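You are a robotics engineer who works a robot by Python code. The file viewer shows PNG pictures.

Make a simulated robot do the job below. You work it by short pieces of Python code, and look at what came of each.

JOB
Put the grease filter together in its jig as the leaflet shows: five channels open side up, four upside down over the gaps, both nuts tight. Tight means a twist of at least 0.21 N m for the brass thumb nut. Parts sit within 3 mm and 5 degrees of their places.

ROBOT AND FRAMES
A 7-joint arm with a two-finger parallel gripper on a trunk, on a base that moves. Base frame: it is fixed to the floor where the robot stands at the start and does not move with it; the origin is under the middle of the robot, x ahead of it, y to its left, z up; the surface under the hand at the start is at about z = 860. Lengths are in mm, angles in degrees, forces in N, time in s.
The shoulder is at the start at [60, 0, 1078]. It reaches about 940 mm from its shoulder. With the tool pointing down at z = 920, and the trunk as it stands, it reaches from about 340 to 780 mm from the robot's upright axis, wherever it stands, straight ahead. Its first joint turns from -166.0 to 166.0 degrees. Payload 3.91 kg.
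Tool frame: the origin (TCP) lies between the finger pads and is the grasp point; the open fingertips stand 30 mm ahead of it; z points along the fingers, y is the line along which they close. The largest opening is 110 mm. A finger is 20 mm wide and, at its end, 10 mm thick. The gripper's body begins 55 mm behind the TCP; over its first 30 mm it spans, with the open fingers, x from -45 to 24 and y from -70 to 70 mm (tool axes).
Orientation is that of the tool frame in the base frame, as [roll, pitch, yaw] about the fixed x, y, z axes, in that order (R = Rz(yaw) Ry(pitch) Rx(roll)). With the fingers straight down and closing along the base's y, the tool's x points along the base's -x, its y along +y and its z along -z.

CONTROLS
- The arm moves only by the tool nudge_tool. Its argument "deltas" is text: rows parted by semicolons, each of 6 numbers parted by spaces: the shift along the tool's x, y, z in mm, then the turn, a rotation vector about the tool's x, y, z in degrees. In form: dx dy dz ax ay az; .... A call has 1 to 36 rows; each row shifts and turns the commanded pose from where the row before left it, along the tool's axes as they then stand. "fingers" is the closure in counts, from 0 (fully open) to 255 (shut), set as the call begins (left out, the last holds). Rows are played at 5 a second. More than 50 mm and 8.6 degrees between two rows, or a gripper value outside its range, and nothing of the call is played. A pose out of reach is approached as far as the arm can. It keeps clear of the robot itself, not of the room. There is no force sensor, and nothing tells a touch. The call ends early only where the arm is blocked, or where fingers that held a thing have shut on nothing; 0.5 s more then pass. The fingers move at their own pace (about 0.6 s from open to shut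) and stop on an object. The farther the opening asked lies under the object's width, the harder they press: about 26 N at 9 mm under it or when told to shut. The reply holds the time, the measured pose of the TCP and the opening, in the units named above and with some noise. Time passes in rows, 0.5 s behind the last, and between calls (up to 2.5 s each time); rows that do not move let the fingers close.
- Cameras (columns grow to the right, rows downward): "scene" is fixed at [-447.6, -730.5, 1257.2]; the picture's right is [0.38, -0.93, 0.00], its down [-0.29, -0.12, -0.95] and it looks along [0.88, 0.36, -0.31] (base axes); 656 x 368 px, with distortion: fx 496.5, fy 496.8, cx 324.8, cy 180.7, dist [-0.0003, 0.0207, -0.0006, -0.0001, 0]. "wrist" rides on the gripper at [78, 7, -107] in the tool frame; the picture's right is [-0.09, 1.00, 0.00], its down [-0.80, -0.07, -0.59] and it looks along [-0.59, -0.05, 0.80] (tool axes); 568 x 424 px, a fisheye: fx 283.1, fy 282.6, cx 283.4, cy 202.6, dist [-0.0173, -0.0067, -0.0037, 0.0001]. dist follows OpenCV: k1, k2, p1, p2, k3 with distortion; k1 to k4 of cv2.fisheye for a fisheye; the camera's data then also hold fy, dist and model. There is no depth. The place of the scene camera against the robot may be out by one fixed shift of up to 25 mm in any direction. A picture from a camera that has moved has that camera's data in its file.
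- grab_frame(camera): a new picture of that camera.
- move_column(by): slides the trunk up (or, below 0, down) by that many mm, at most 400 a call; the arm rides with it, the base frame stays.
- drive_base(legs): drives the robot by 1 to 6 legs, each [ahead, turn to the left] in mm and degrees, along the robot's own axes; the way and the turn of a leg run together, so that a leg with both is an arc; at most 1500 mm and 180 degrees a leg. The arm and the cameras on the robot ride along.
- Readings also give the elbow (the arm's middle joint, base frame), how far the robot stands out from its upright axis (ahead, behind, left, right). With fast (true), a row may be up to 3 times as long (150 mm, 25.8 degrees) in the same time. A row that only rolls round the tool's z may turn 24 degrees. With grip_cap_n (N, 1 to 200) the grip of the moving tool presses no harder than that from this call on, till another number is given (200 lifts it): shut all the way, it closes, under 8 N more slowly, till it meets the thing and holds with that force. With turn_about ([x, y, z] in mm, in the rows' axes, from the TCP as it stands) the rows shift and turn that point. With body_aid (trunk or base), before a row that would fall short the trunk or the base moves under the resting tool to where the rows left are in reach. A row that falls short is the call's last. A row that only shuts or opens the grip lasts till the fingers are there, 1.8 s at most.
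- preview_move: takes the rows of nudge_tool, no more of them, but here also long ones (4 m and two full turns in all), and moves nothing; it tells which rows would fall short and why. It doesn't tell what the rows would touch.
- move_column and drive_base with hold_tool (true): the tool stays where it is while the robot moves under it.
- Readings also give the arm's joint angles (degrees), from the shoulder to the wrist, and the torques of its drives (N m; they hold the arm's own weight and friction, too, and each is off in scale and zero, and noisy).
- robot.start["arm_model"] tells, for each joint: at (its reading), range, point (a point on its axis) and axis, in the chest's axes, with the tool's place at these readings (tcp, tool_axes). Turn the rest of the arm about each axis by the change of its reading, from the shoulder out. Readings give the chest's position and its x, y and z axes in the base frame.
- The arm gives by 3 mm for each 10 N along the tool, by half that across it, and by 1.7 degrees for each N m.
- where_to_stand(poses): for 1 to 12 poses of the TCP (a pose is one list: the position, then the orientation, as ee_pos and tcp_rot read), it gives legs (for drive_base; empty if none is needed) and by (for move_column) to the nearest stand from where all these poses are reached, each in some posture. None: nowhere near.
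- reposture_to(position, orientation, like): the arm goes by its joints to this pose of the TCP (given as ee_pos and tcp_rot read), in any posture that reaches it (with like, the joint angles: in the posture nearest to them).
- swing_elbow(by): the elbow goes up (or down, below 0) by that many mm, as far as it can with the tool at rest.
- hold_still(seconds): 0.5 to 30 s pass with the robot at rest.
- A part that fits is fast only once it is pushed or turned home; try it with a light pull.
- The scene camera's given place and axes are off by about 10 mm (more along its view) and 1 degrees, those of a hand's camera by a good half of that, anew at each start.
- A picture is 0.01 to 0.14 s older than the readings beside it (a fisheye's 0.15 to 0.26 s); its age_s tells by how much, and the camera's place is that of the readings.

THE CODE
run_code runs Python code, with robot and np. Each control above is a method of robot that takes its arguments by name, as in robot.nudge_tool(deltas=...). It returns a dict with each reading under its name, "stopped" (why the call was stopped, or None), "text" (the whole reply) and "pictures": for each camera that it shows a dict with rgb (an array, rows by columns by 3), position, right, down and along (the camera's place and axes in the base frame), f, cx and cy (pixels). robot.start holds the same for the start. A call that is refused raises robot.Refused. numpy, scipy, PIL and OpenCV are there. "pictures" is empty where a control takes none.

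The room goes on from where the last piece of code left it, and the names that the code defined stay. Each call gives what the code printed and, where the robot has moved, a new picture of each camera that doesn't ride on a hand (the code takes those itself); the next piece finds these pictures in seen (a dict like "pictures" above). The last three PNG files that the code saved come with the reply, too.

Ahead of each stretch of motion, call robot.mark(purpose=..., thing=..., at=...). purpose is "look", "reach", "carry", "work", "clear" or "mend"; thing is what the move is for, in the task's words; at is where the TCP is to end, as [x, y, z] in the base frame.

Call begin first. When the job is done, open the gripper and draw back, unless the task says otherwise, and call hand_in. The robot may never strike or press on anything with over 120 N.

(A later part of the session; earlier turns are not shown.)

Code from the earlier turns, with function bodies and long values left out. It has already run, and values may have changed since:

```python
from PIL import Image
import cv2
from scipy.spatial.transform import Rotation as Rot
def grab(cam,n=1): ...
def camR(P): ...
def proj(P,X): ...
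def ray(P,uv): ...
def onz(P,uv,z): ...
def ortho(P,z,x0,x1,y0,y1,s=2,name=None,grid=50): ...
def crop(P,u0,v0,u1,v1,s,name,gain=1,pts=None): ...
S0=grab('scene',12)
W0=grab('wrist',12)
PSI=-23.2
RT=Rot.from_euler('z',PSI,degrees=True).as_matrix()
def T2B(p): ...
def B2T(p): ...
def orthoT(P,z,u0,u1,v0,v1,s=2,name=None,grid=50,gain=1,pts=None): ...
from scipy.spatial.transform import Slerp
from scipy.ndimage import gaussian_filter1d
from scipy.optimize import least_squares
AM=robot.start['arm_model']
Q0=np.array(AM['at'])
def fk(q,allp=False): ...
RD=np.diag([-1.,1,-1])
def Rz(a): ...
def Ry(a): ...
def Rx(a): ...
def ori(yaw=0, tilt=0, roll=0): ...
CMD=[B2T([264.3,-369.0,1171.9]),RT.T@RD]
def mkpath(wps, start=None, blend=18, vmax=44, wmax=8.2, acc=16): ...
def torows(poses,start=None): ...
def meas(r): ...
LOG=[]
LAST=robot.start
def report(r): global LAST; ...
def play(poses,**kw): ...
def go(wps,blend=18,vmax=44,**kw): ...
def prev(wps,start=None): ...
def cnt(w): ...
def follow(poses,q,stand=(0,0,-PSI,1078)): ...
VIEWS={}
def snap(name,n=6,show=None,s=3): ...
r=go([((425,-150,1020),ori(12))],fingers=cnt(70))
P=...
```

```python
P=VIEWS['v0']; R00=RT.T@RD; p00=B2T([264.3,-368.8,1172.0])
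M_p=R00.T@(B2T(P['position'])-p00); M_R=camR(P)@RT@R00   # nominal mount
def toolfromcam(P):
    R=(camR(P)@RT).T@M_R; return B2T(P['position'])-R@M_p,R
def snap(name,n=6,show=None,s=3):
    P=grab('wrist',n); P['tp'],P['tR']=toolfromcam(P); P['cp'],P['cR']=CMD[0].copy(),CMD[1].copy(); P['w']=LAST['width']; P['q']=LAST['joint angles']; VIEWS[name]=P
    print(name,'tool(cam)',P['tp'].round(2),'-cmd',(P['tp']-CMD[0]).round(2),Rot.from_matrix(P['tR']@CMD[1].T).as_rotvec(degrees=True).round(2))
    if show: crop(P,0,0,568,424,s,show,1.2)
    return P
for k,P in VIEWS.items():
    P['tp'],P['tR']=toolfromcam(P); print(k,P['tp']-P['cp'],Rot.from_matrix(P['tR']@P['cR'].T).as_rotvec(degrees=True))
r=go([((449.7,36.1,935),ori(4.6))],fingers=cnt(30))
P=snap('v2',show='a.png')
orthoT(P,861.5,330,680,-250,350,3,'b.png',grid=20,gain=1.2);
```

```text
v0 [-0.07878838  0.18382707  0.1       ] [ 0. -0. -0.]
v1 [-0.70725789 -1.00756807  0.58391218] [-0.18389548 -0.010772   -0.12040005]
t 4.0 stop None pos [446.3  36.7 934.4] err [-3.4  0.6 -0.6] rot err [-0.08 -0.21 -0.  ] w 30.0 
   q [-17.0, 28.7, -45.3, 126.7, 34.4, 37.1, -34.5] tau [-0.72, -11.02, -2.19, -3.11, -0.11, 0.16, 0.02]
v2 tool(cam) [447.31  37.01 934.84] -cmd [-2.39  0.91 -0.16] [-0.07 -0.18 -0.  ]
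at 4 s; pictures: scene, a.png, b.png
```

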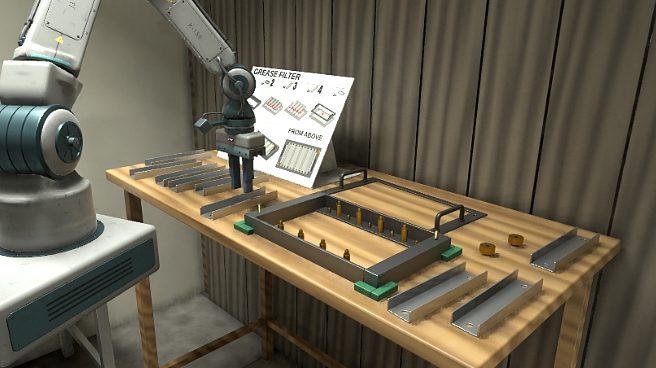

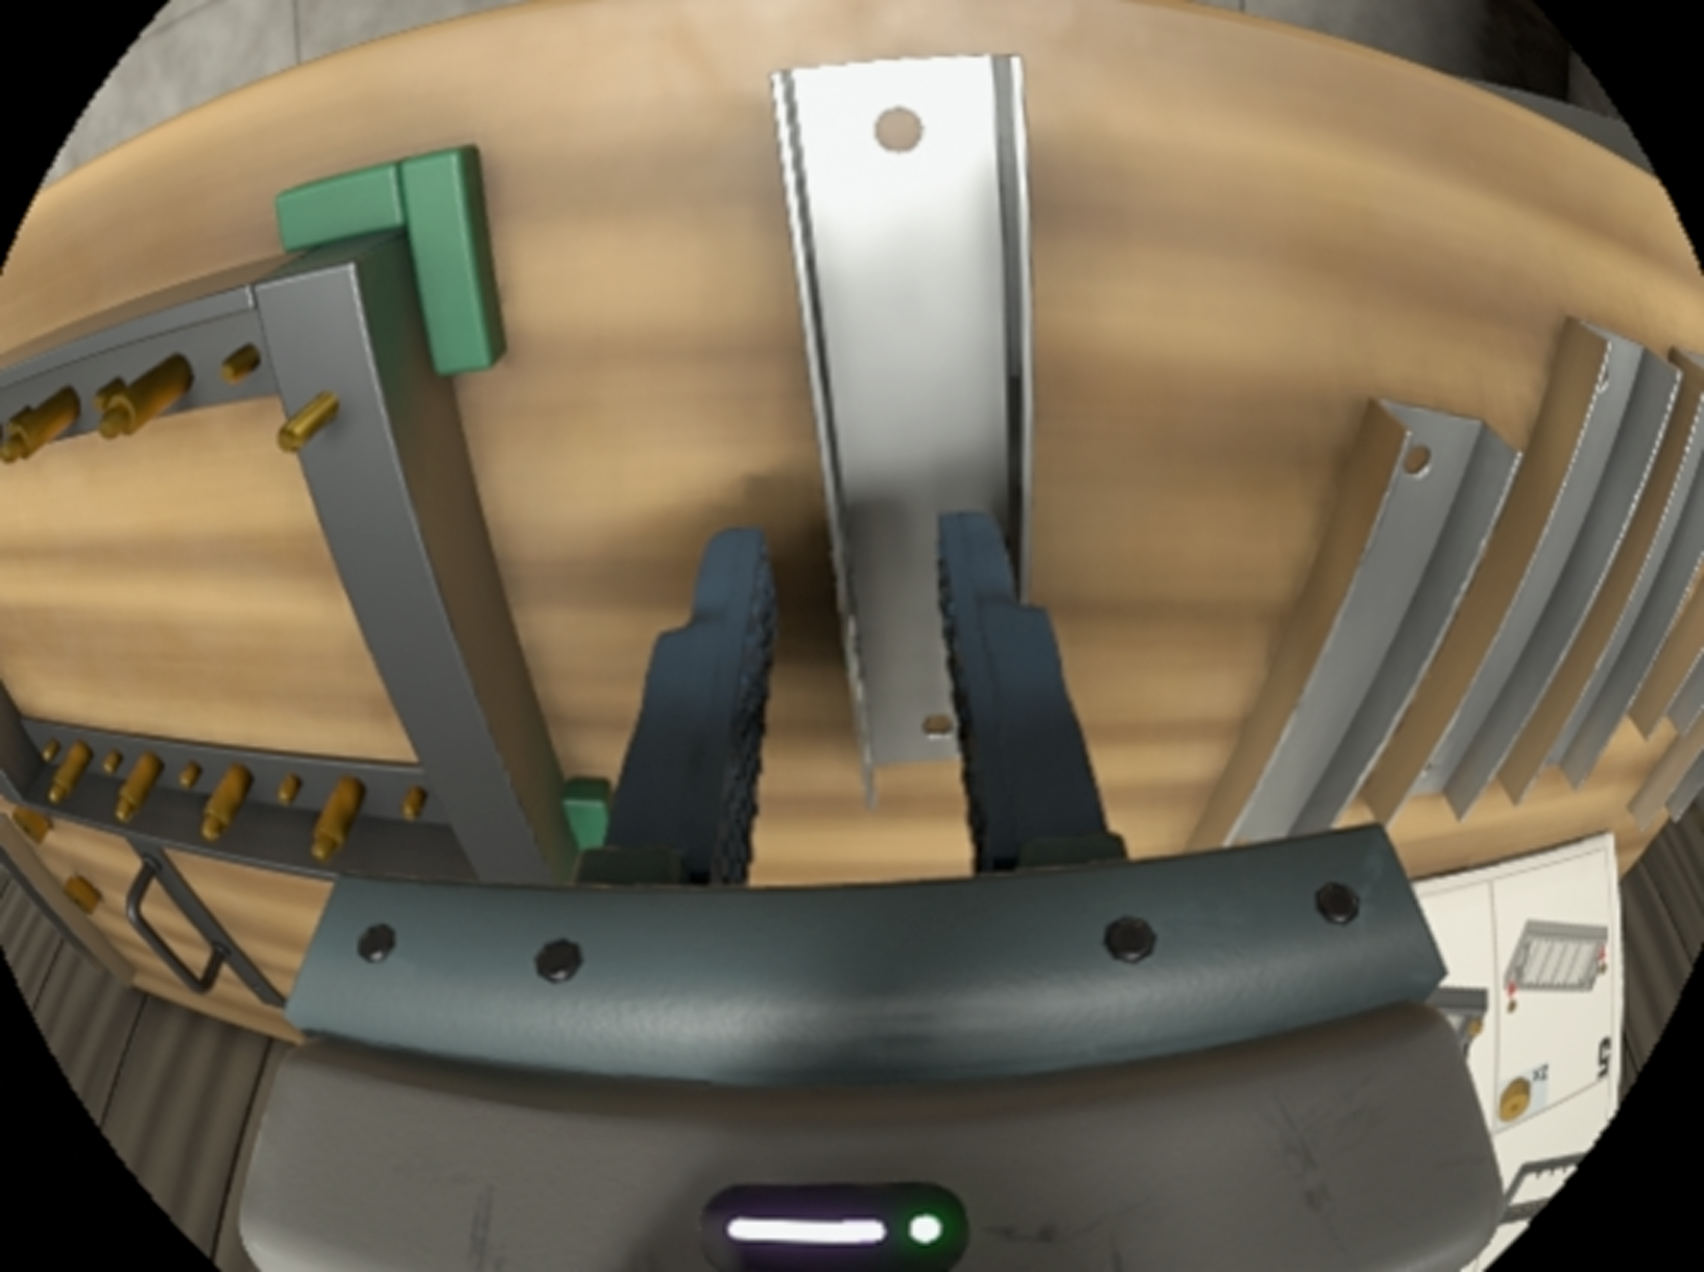

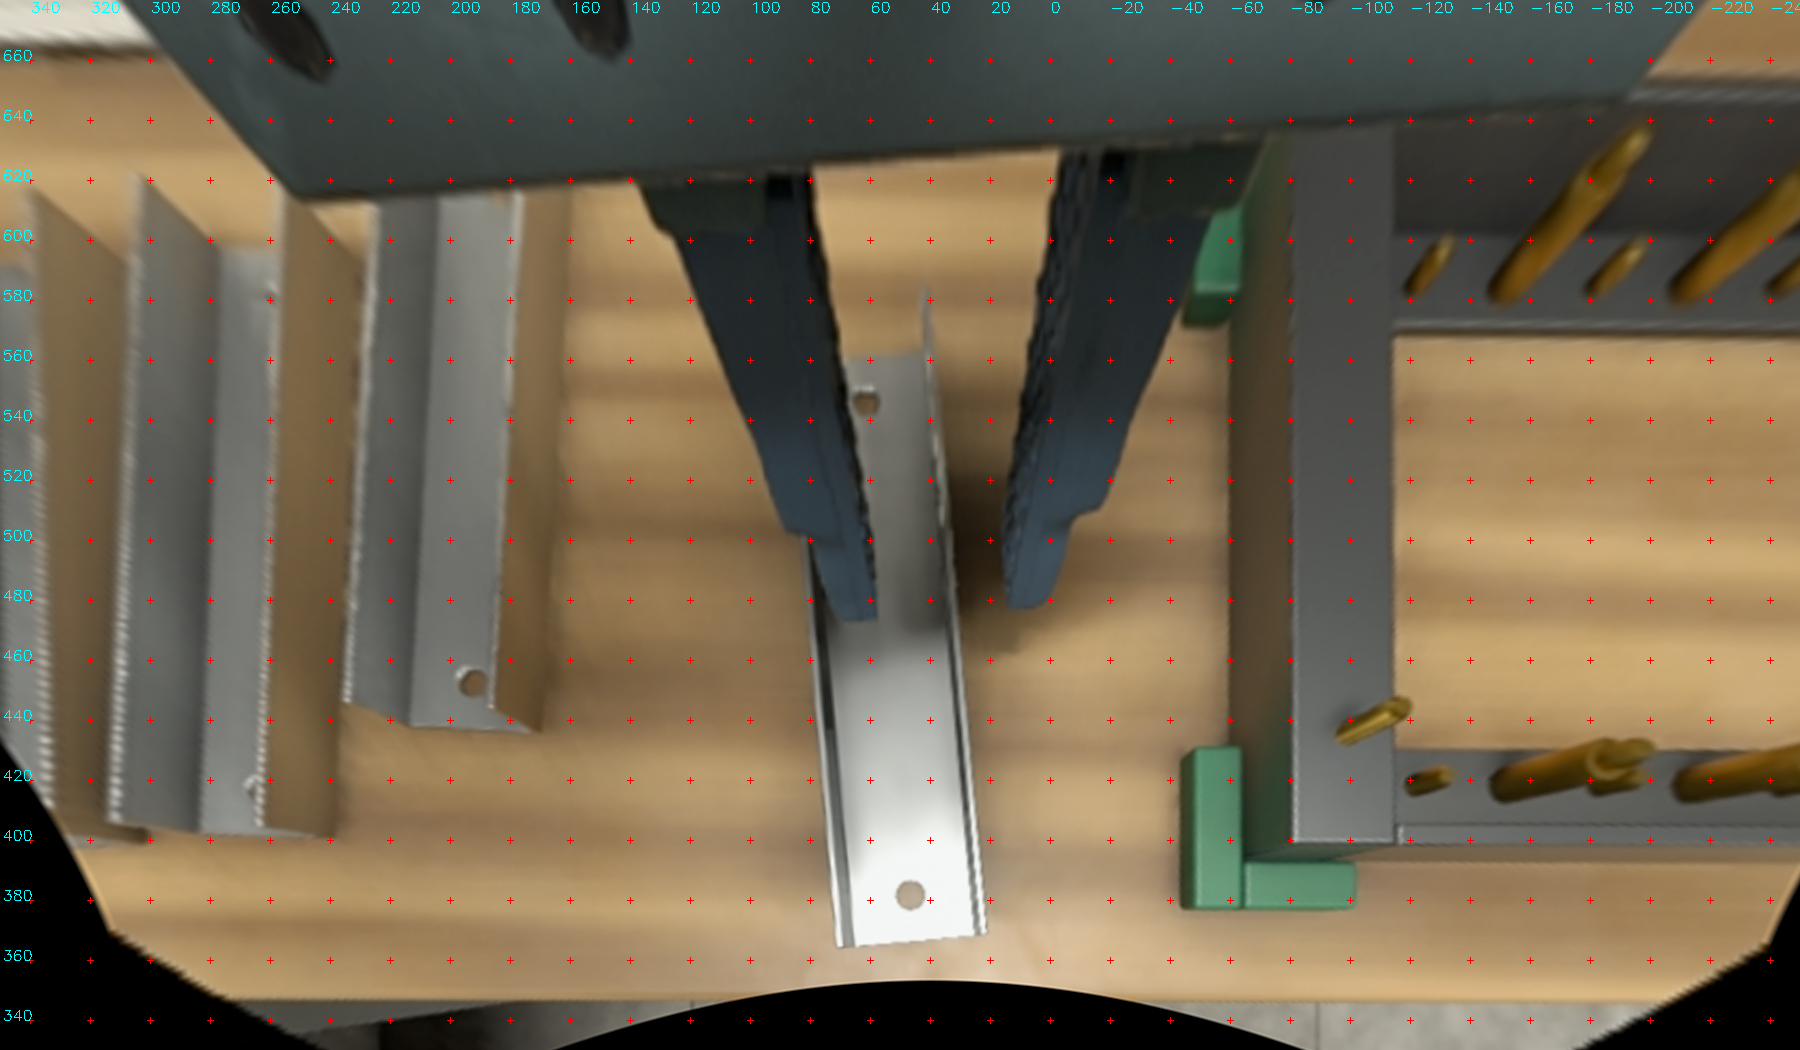

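```python
crop(VIEWS['v2'],0,30,220,310,6,'a.png',1.4)
ims=[]
for k,(ua,ub) in {'v0':(150,365),'v1':(180,330),'v2':(215,295)}.items():
    row=[]
    for u0 in(ua,ub):
        im=cv2.resize(VIEWS[k]['rgb'][160:225,u0:u0+60],None,fx=10,fy=10,interpolation=cv2.INTER_CUBIC); row.append((255*(im/255.)**(1/1.7)).astype(np.uint8))
    ims.append(np.vstack(row))
Image.fromarray(np.hstack(ims)).save('b.png')
S1=grab('scene',10); crop(S1,185,55,365,225,8,'c.png',0.8)
```

```text
at 4 s; pictures: a.png, b.png, c.png
```

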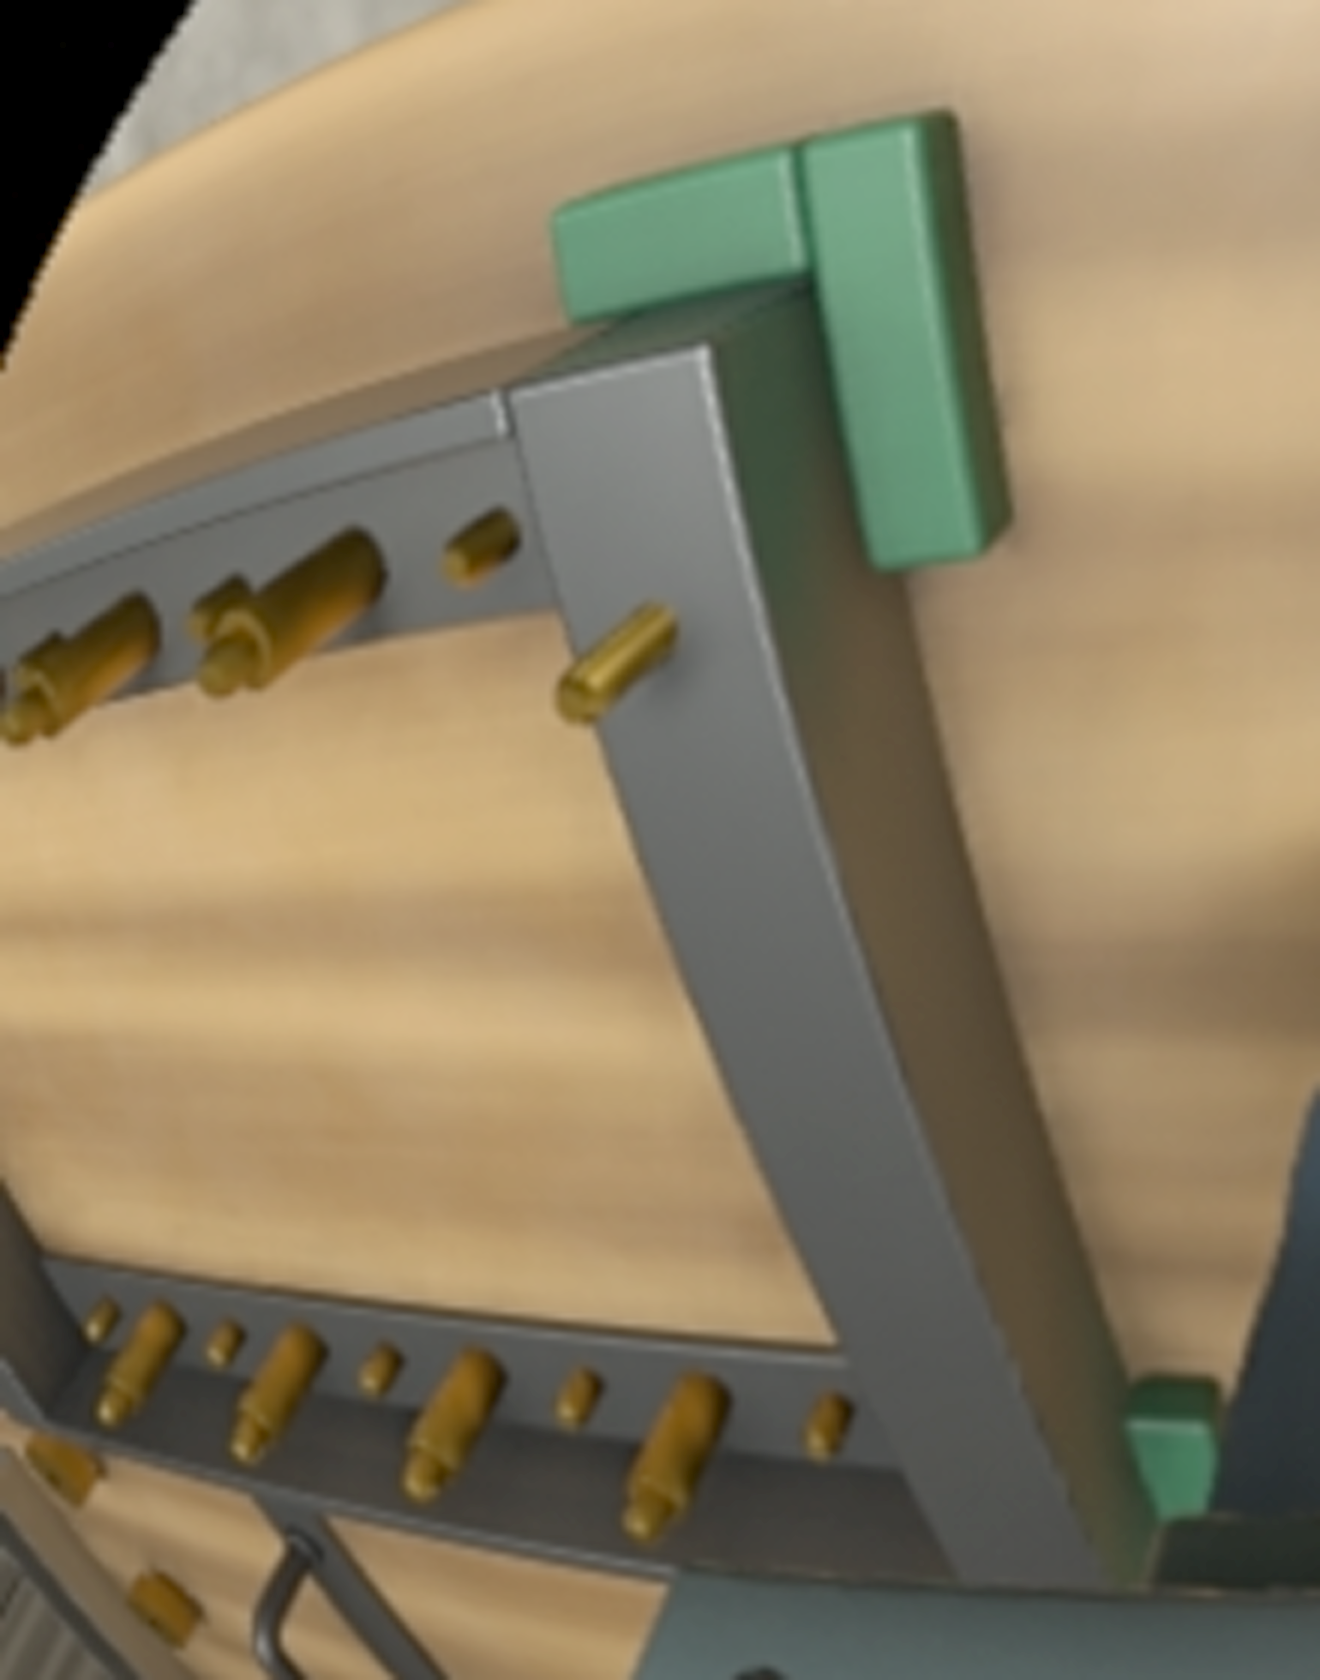

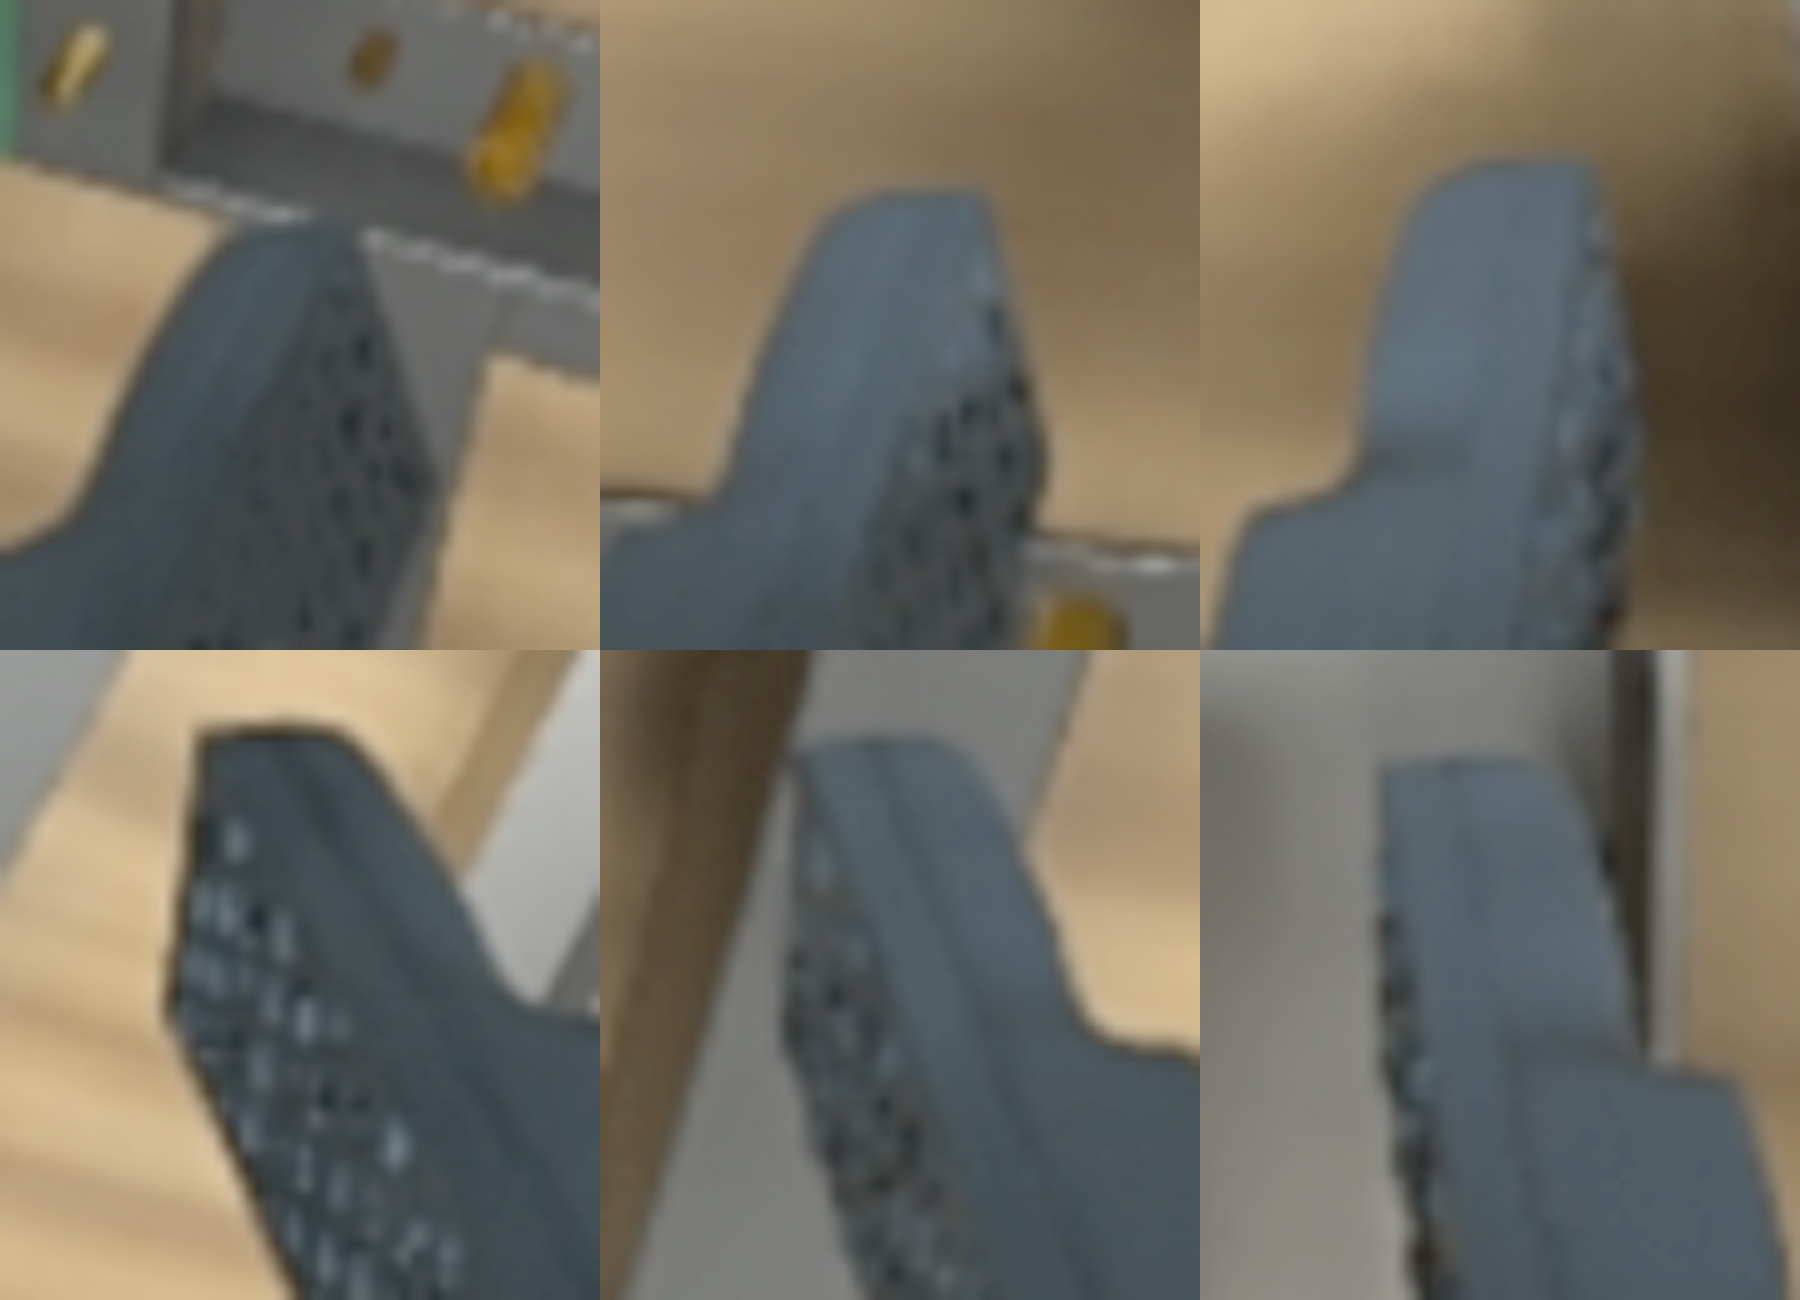

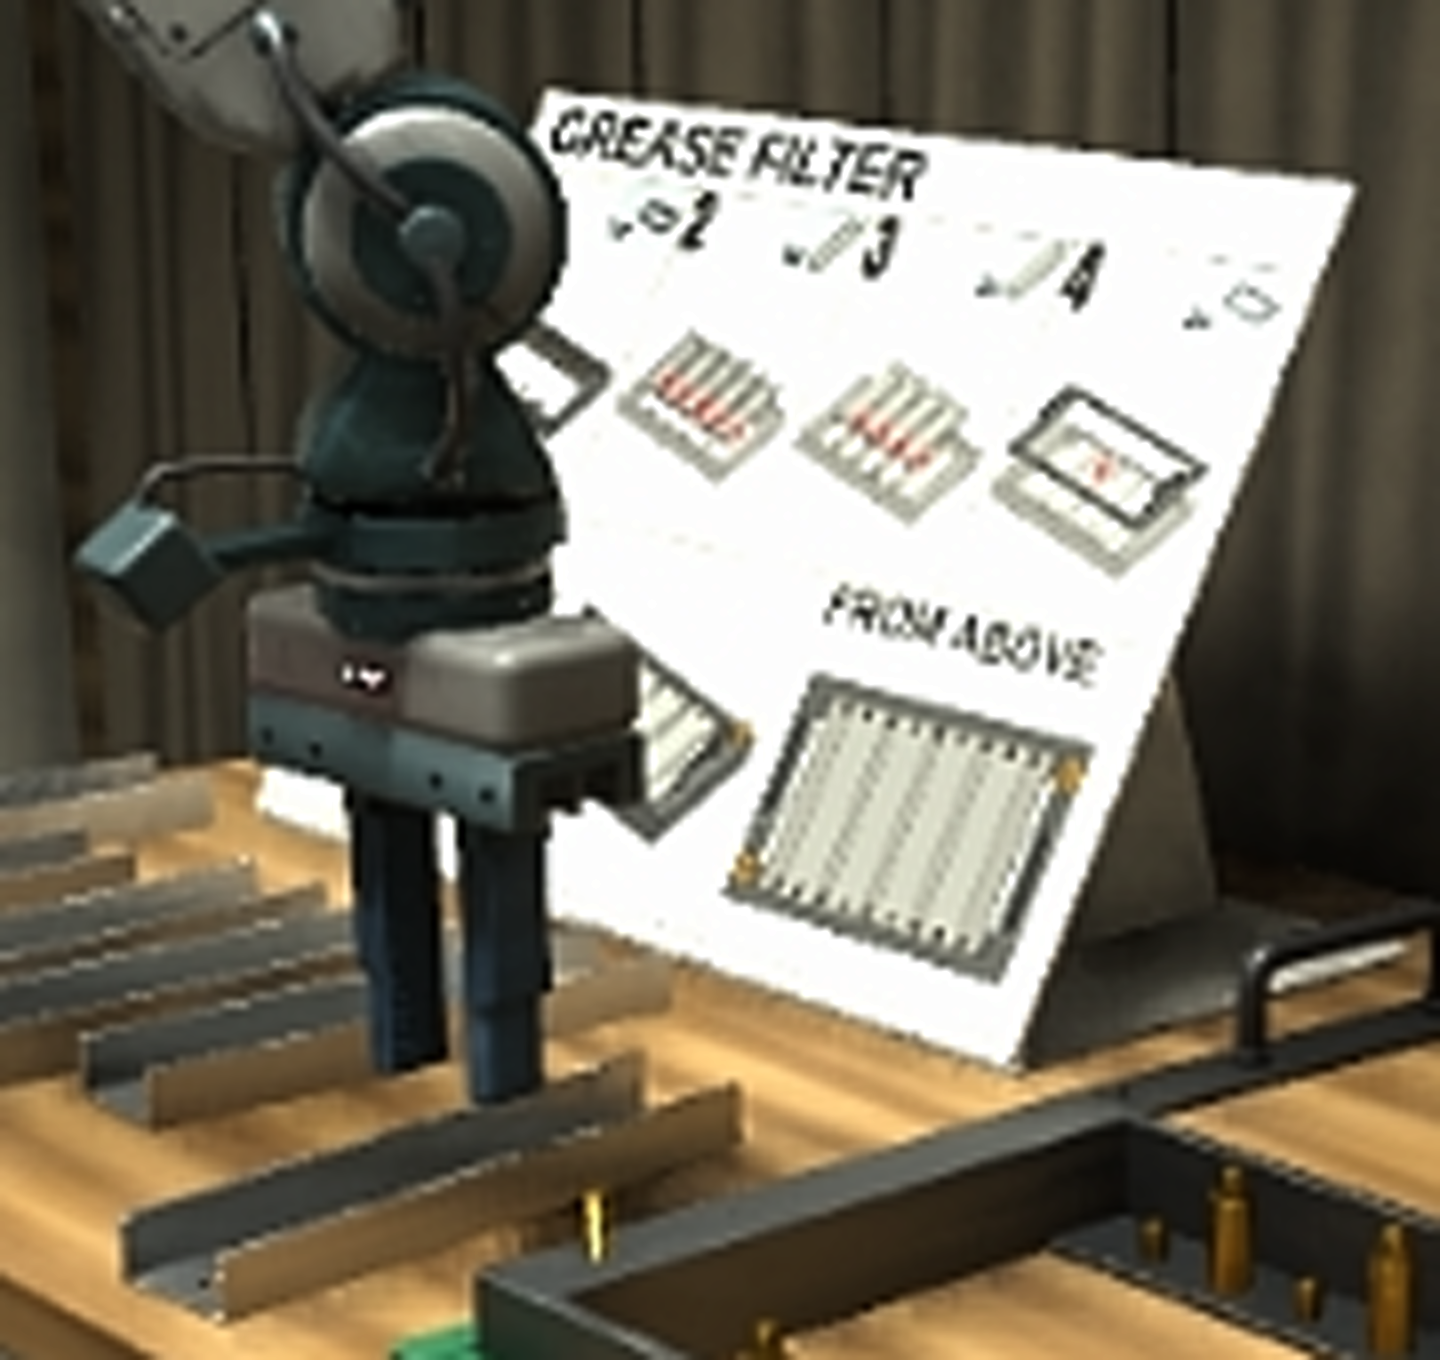

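```python
def px(u0,v0,s): return lambda X,Y: np.array([(X+.5)/s-.5+u0,(Y+.5)/s-.5+v0])
FING=[]
for w,u0,sg,a,b in[(109.7,150,-1,(352,222),(440,482)),(109.7,365,1,(198,85),(163,362)),(69.9,180,-1,(385,186),(448,465)),(69.9,330,1,(190,98),(183,388)),(30,215,-1,(390,153),(445,450)),(30,295,1,(180,118),None)]:
    FING.append((np.array([10,sg*w/2,30.]),px(u0,160,10)(*a)))
    if b: FING.append((np.array([-10,sg*w/2,30.]),px(u0,160,10)(*b)))
KW={k:W0[k] for k in('f','fy','cx','cy','dist','model')}
def camat(p,R,he,P=None):  # tool pose (table frame) -> camera dict in table frame
    Rc=Rot.from_rotvec(he[3:6],degrees=True).as_matrix()@M_R@R.T
    d=dict(KW,position=p+R@(M_p+he[:3]),right=Rc[0],down=Rc[1],along=Rc[2])
    if P is not None: d['rgb']=P['rgb']; d['rgbf']=P['rgbf']
    return d
OBS={}
f=px(60,10,5); OBS['v0']={'An':f(391,152),'Af':f(310,603),'Bn':f(174,247),'Bf':f(150,662),'tn0':f(797,368),'tn1':f(1003,417),'tn2':f(1205,484),'tn3':f(1394,547),'sn0':f(718,329),'sn2':f(1104,431),'SL':f(1619,663),'SR':f(480,797),'cNL':f(1678,574),'cNR':f(535,229),'Cn':px(0,0,3)(1319,404),'Lh':px(0,0,3)(1030,730),'gNL':f(1719,522),'gNR':f(519,155),'tf3':f(1203,975),'tf2':f(1039,932),'tf1':f(871,887),'tf0':f(700,843)}
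f=px(40,50,7); g=px(260,50,6); OBS['v1']={'tn0':f(474,358),'tn1':f(845,356),'tn2':f(1298,374),'tn3':f(1787,420),'sn0':f(396,317),'sn1':f(720,305),'sn2':f(1113,311),'sn3':f(1555,341),'SR':f(292,1228),'sn4':g(397,340),'SL':g(728,508),'Cn':g(1260,329),'Cf':g(1030,1010),'Lh':g(568,1362),'cNL':g(820,300),'cNR':f(60,238),'gNL':g(890,189),'gNR':f(65,118),'tf3':f(1641,1375),'tf2':f(1289,1338),'tf0':f(652,1256),'sf4':g(234,1110),'sf3':f(1479,1262),'sf1':f(840,1187),'sf0':f(568,1153)}
f=px(0,30,6); g=px(0,0,3); OBS['v2']={'tn3':f(218,676),'tn2':f(17,727),'sn4':f(459,567),'SL':f(578,700),'cNL':f(709,345),'Cn':g(898.5,129.5),'Cf':g(937,725),'gNL':f(922,117),'tf3':f(643,1523),'tf2':f(420,1485),'tf1':f(246,1449),'tf0':f(110,1414),'sf4':f(823,1445),'sf3':f(572,1413),'sf2':f(374,1382),'sf1':f(218,1354),'sf0':f(96,1332)}
f=px(225,160,7); g=px(375,215,7); OBS['s']={'tn3':f(392,424),'tn2':f(532,487),'tn1':f(685,555),'tn0':f(853,628),'tf3':f(797,288),'tf2':f(938,340),'tf1':f(1092,396),'tf0':f(1258,454),'sf4':f(730,331),'sf3':f(865,384),'sf2':f(1012,439),'sf1':f(1170,498),'sf0':f(1341,563),'SL':f(239,309),'SR':f(1482,496),'cNL':f(135,380),'cNR':f(1073,812),'An':g(209,680),'Af':g(664,443),'Bn':g(664,771),'Bf':g(1044,500)}
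def jigpt(k,J):
    cu,cv,yaw,pitch,hl,zs,zt,su,sv,zS,au,av,H=J
    if k[0] in'st' and len(k)==3:
        i=int(k[2]); p=[hl*(1 if k[1]=='f' else -1),(i-(2 if k[0]=='s' else 1.5))*pitch,zs if k[0]=='s' else zt]
    elif k=='SL':p=[-su,sv,zS]
    elif k=='SR':p=[su,-sv,zS]
    elif k=='cNL':p=[-au,av,H]
    elif k=='cNR':p=[-au,-av,H]
    else: return None
    return Rz(yaw)@np.array(p)+[cu,cv,0]
J0=np.array([500,-232,0,60,81,873,900,70,165,912,107,178,895.])
free={'An':[383,-470,861],'Af':[545,-482,861],'Bn':[424,-554,861],'Bf':[585,-558,861],'Cn':[382,50,861],'Cf':[544,63,861],'Lh':[670,-13,862],'gNL':[378,-40,872],'gNR':[378,-425,872]}
fk_=list(free)
def scam(d,P=None):
    Rc=Rot.from_rotvec(d[3:6],degrees=True).as_matrix()@camR(S0)@RT
    o=dict(P or S0); o.update(position=B2T(S0['position'])+d[:3],right=Rc[0],down=Rc[1],along=Rc[2]); return o
def res(x,pr=False):
    he=x[:6];J=x[6:19];sd=x[19:25];dv=x[25:43].reshape(3,6);fw=x[43];F=dict(zip(fk_,x[44:].reshape(-1,3)));out=[]
    for i,v in enumerate(['v0','v1','v2','s']):
        c=scam(sd) if v=='s' else camat(VIEWS[v]['tp']+dv[i,:3],Rot.from_rotvec(dv[i,3:],degrees=True).as_matrix()@VIEWS[v]['tR'],he)
        X=np.array([F[k] if k in F else jigpt(k,J) for k in OBS[v]]); e=proj(c,X)-np.array(list(OBS[v].values())); out.append(e.ravel()/.35)
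        if pr: print(v,np.sqrt((e**2).mean()).round(2),{k:a.round(1).tolist() for k,a in zip(OBS[v],e) if abs(a).max()>.6})
    e=proj(camat(np.zeros(3),np.eye(3),he),np.array([a+[0,np.sign(a[1])*fw,0] for a,b in FING]))-np.array([b for a,b in FING]); out.append(e.ravel()/.7)
    if pr: print(e.round(1).tolist())
    return np.r_[np.concatenate(out),he[:3]/6,he[3:]/.6,dv[:,:3].ravel()/.6,dv[:,3:].ravel()/.1,fw/.4]
sol=least_squares(res,np.r_[np.zeros(6),J0,np.zeros(25),np.ravel(list(free.values()))],loss='soft_l1'); x=sol.x; res(x,True)
sd=np.sqrt(np.diag(np.linalg.inv(sol.jac.T@sol.jac)))
print('he',x[:6].round(2),sd[:6].round(2));print('J',x[6:19].round(2),sd[6:19].round(2));print('scene',x[19:25].round(2));print(x[25:43].reshape(3,6).round(2),x[43]);print(dict(zip(fk_,x[44:].reshape(-1,3).round(1).tolist())))
HE=x[:6].copy();JJ=x[6:19].copy();SD=x[19:25].copy()
```

```text
v0 0.32 {'tn1': [-0.2, 1.1], 'cNR': [-0.8, -0.5]}
v1 0.19 {}
v2 0.21 {}
s 0.22 {'cNR': [-1.0, 0.0]}
[[-0.1, -0.9], [0.1, 0.9], [-0.0, -0.7], [-0.6, 1.0], [-0.1, -0.3], [0.7, 0.6], [0.8, -0.4], [-0.3, 0.5], [0.2, 0.1], [-0.4, -0.1], [-0.1, -0.4]]
he [ 9.88 -0.12  7.92  0.76 -0.29  0.4 ] [0.73 0.4  1.01 0.14 0.14 0.16]
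J [ 490.9  -231.09    0.3    58.     80.02  871.84  894.26   75.05  160.17  907.24  103.43  173.24  888.84] [0.98 0.62 0.18 0.17 0.25 1.2  1.17 0.34 0.48 1.16 0.37 0.51 1.19]
scene [-23.19  13.71   4.23  -0.1    0.19   0.99]
[[-0.12  0.14  0.12  0.05  0.09 -0.27]
 [ 0.04 -0.11 -0.14 -0.01 -0.21  0.11]
 [ 0.08 -0.03  0.03 -0.04  0.03  0.04]] 0.6458111667435499
{'An': [377.7, -468.3, 859.8], 'Af': [538.7, -479.7, 859.5], 'Bn': [418.3, -549.7, 859.6], 'Bf': [578.7, -553.3, 860.0], 'Cn': [373.8, 45.4, 859.1], 'Cf': [533.3, 61.1, 860.4], 'Lh': [665.8, -9.9, 855.7], 'gNL': [369.8, -41.9, 867.6], 'gNR': [371.8, -420.7, 869.5]}
at 4 s; pictures: none, as the robot has not moved
```

```python
def wc(k): P=VIEWS[k]; return camat(P['tp'],P['tR'],HE,P)
def boxedges(lo,hi,R=np.eye(3),p=np.zeros(3)):
    c=np.array([[x,y,z] for x in(lo[0],hi[0]) for y in(lo[1],hi[1]) for z in(lo[2],hi[2])],float)@R.T+p
    return [np.linspace(c[i],c[j],14) for i in range(8) for j in range(i) if bin(i^j).count('1')==1]
def circ(c,r,R=np.eye(3),n=33):
    a=np.linspace(0,2*np.pi,n); return np.array(c)+np.c_[r*np.cos(a),r*np.sin(a),0*a]@R.T
def over(C,box,s,name=None,lines=(),gain=1.3,pts=()):
    u0,v0,u1,v1=box; M=np.array([[1/s,0,u0+.5/s-.5],[0,1/s,v0+.5/s-.5]])
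    im=cv2.warpAffine(C['rgb'],M,(int((u1-u0)*s),int((v1-v0)*s)),flags=cv2.INTER_CUBIC|cv2.WARP_INVERSE_MAP); im=(255*(im/255.)**(1/gain)).astype(np.uint8)
    for L in lines:
        q=((proj(C,L)-[u0,v0]+.5)*s-.5); cv2.polylines(im,[np.round(q*8).astype(np.int32)],False,(255,0,0),1,cv2.LINE_AA,3)
    for X in pts:
        q=((proj(C,X)-[u0,v0]+.5)*s-.5); cv2.drawMarker(im,tuple(int(round(a)) for a in q),(0,0,255),cv2.MARKER_CROSS,9,1)
    if name: Image.fromarray(im).save(name)
    return im
def fingers(p,R,w): return boxedges((-10,w/2,-55),(10,w/2+10,30),R,p)+boxedges((-10,-w/2-10,-55),(10,-w/2,30),R,p)
CL,CW,CH,CT,HR=95,21,20,1.5,4.6
def chan(p,R):  # origin: middle of the web's outer face, z toward the open side
    return boxedges((-CL,-CW,0),(CL,CW,CH),R,np.array(p))+[circ(np.array(p)+R@[s*80,0,CT*(R[2,2]>0)],HR,R) for s in(-1,1)]
P=VIEWS['v2']; Lc=chan((453.5,53.2,858.2),Rz(5.6))
over(scam(SD,S1),(185,120,300,230),9,'a.png',fingers(P['tp'],P['tR'],30)+Lc)
P=VIEWS['v0']; over(scam(SD,S0),(245,10,360,120),9,'b.png',fingers(P['tp'],P['tR'],109.7))
P=VIEWS['v2']; over(wc('v2'),(190,0,400,300),5,'c.png',fingers(P['tp'],P['tR'],30)+Lc);
```

```text
at 4 s; pictures: a.png, b.png, c.png
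```

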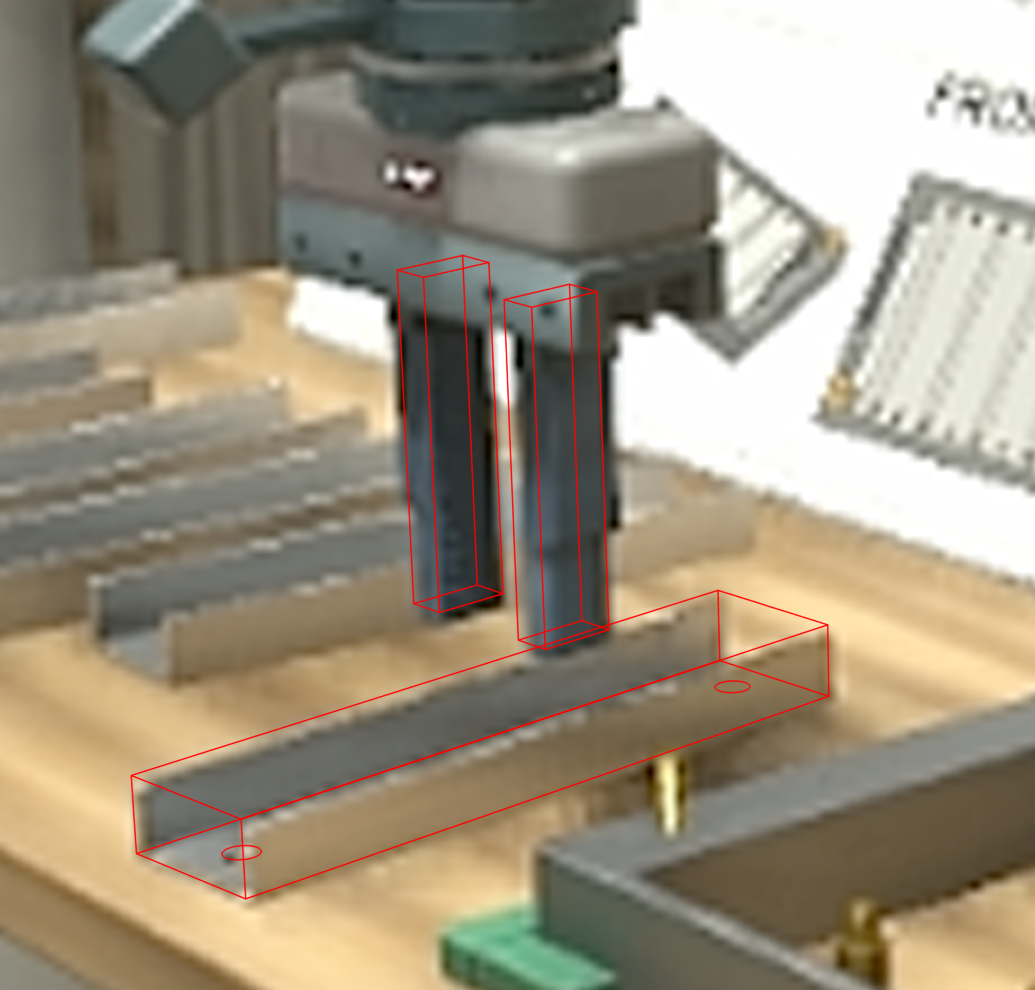

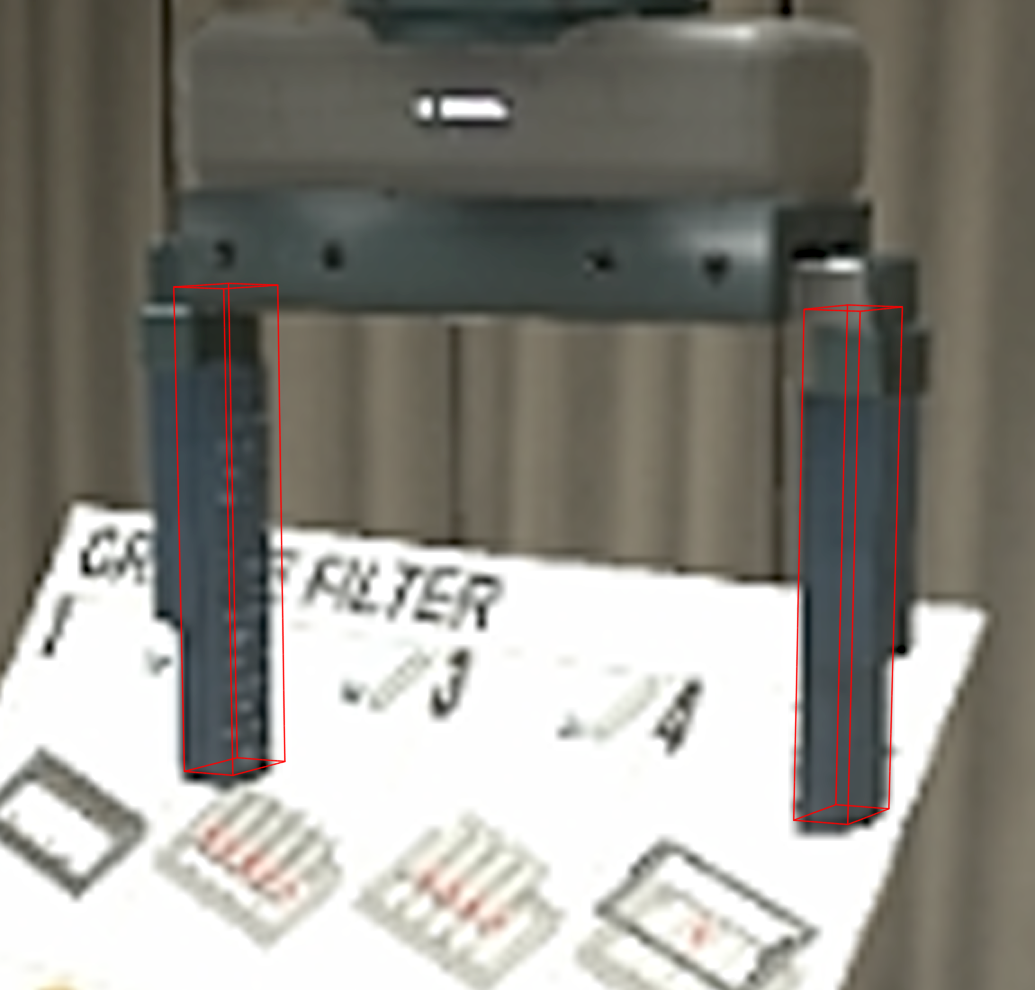

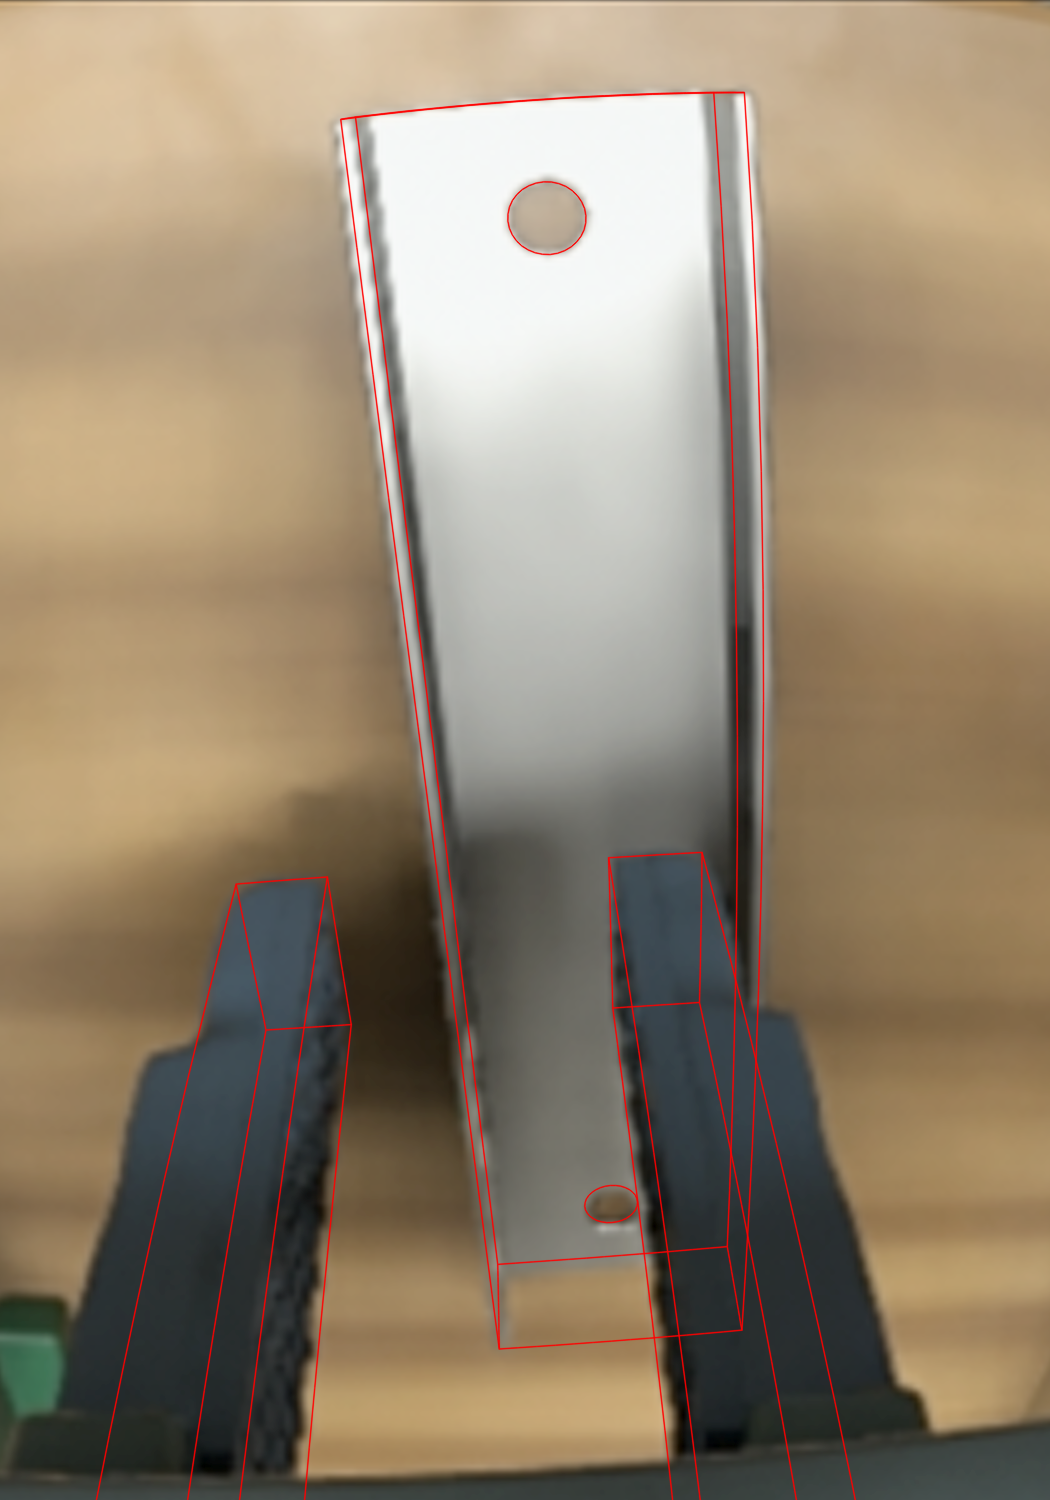

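```python
def res2(x):
    F=x[44:].reshape(-1,3); return np.r_[res(x),(F[:6,2]-861.2)/.3]
sol=least_squares(res2,x,loss='soft_l1'); x=sol.x; res(x,True)
print('he',x[:6].round(2));print('J',x[6:19].round(2));print('scene',x[19:25].round(2));print(x[25:43].reshape(3,6).round(2),x[43]);F=dict(zip(fk_,x[44:].reshape(-1,3)));print({k:v.round(1).tolist() for k,v in F.items()})
HE=x[:6].copy();JJ=x[6:19].copy();SD=x[19:25].copy()
c=(F['Cn']+F['Cf'])/2; d=F['Cf']-F['Cn']; yaw=np.degrees(np.arctan2(d[1],d[0])); g=c+Rz(yaw)@[0,-20.7,0]; g[2]=896; print(g,yaw)
robot.mark(purpose='reach',thing='first channel',at=T2B(g).round().tolist())
go([(g,ori(yaw))],vmax=20)
snap('v3')
play([tuple(CMD)],fingers=255)
P=snap('v4')
over(wc('v4'),(0,0,568,320),3,'a.png',fingers(P['tp'],P['tR'],P['w'])+chan((c[0],c[1],860),Rz(yaw)))
P=VIEWS['v3'];over(wc('v3'),(0,0,568,320),3,'b.png',fingers(P['tp'],P['tR'],P['w'])+chan((c[0],c[1],860),Rz(yaw)));
```

```text
v0 0.32 {'tn1': [-0.1, 1.2], 'cNR': [-0.7, -0.5]}
v1 0.2 {}
v2 0.21 {}
s 0.22 {'cNR': [-1.0, 0.1]}
[[0.1, -0.9], [0.2, 0.7], [-0.2, -0.7], [-0.8, 0.9], [-0.1, -0.3], [0.7, 0.5], [0.8, -0.4], [-0.3, 0.4], [0.1, 0.2], [-0.6, -0.2], [0.1, -0.3]]
he [10.31 -0.1   7.22  0.75 -0.29  0.4 ]
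J [ 490.21 -230.93    0.3    57.91   79.89  873.05  895.44   74.94  159.93  908.39  103.27  172.97  890.07]
scene [-22.65  15.08   5.03  -0.08   0.19   0.99]
[[-0.1   0.35  0.15  0.07  0.09 -0.27]
 [ 0.07 -0.    0.01 -0.   -0.2   0.09]
 [ 0.03 -0.34  0.14 -0.07  0.03  0.04]] 0.8328943518238844
{'An': [377.2, -467.7, 861.2], 'Af': [537.6, -479.1, 861.2], 'Bn': [417.5, -549.0, 861.2], 'Bf': [577.8, -552.6, 861.2], 'Cn': [373.2, 45.0, 861.1], 'Cf': [532.8, 60.9, 861.2], 'Lh': [665.0, -10.0, 856.8], 'gNL': [369.3, -42.1, 869.0], 'gNR': [371.3, -420.4, 870.6]}
[455.03367513  32.32391979 896.        ] 5.684862918394786
t 5.0 stop None pos [453.4  32.6 895.1] err [-1.6  0.2 -0.9] rot err [-0.18 -0.22 -0.29] w 30.0 
   q [-10.9, 33.5, -39.0, 126.2, 39.7, 32.7, -40.3] tau [0.1, -12.61, -2.13, -2.38, -0.04, -0.04, 0.03]
v3 tool(cam) [454.55  33.78 896.22] -cmd [-0.49  1.45  0.22] [-0.16 -0.23 -0.24]
t 5.7 stop None pos [453.3  32.6 895. ] err [-1.7  0.3 -1. ] rot err [ 0.02 -0.2  -0.28] w 1.9 
   q [-10.9, 33.5, -38.9, 126.3, 39.8, 32.7, -40.3] tau [0.33, -13.25, -2.0, -2.41, -0.08, 0.01, 0.08]
v4 tool(cam) [454.39  33.82 896.13] -cmd [-0.65  1.49  0.13] [-0.13 -0.24 -0.19]
at 6 s; pictures: scene, a.png, b.png
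```

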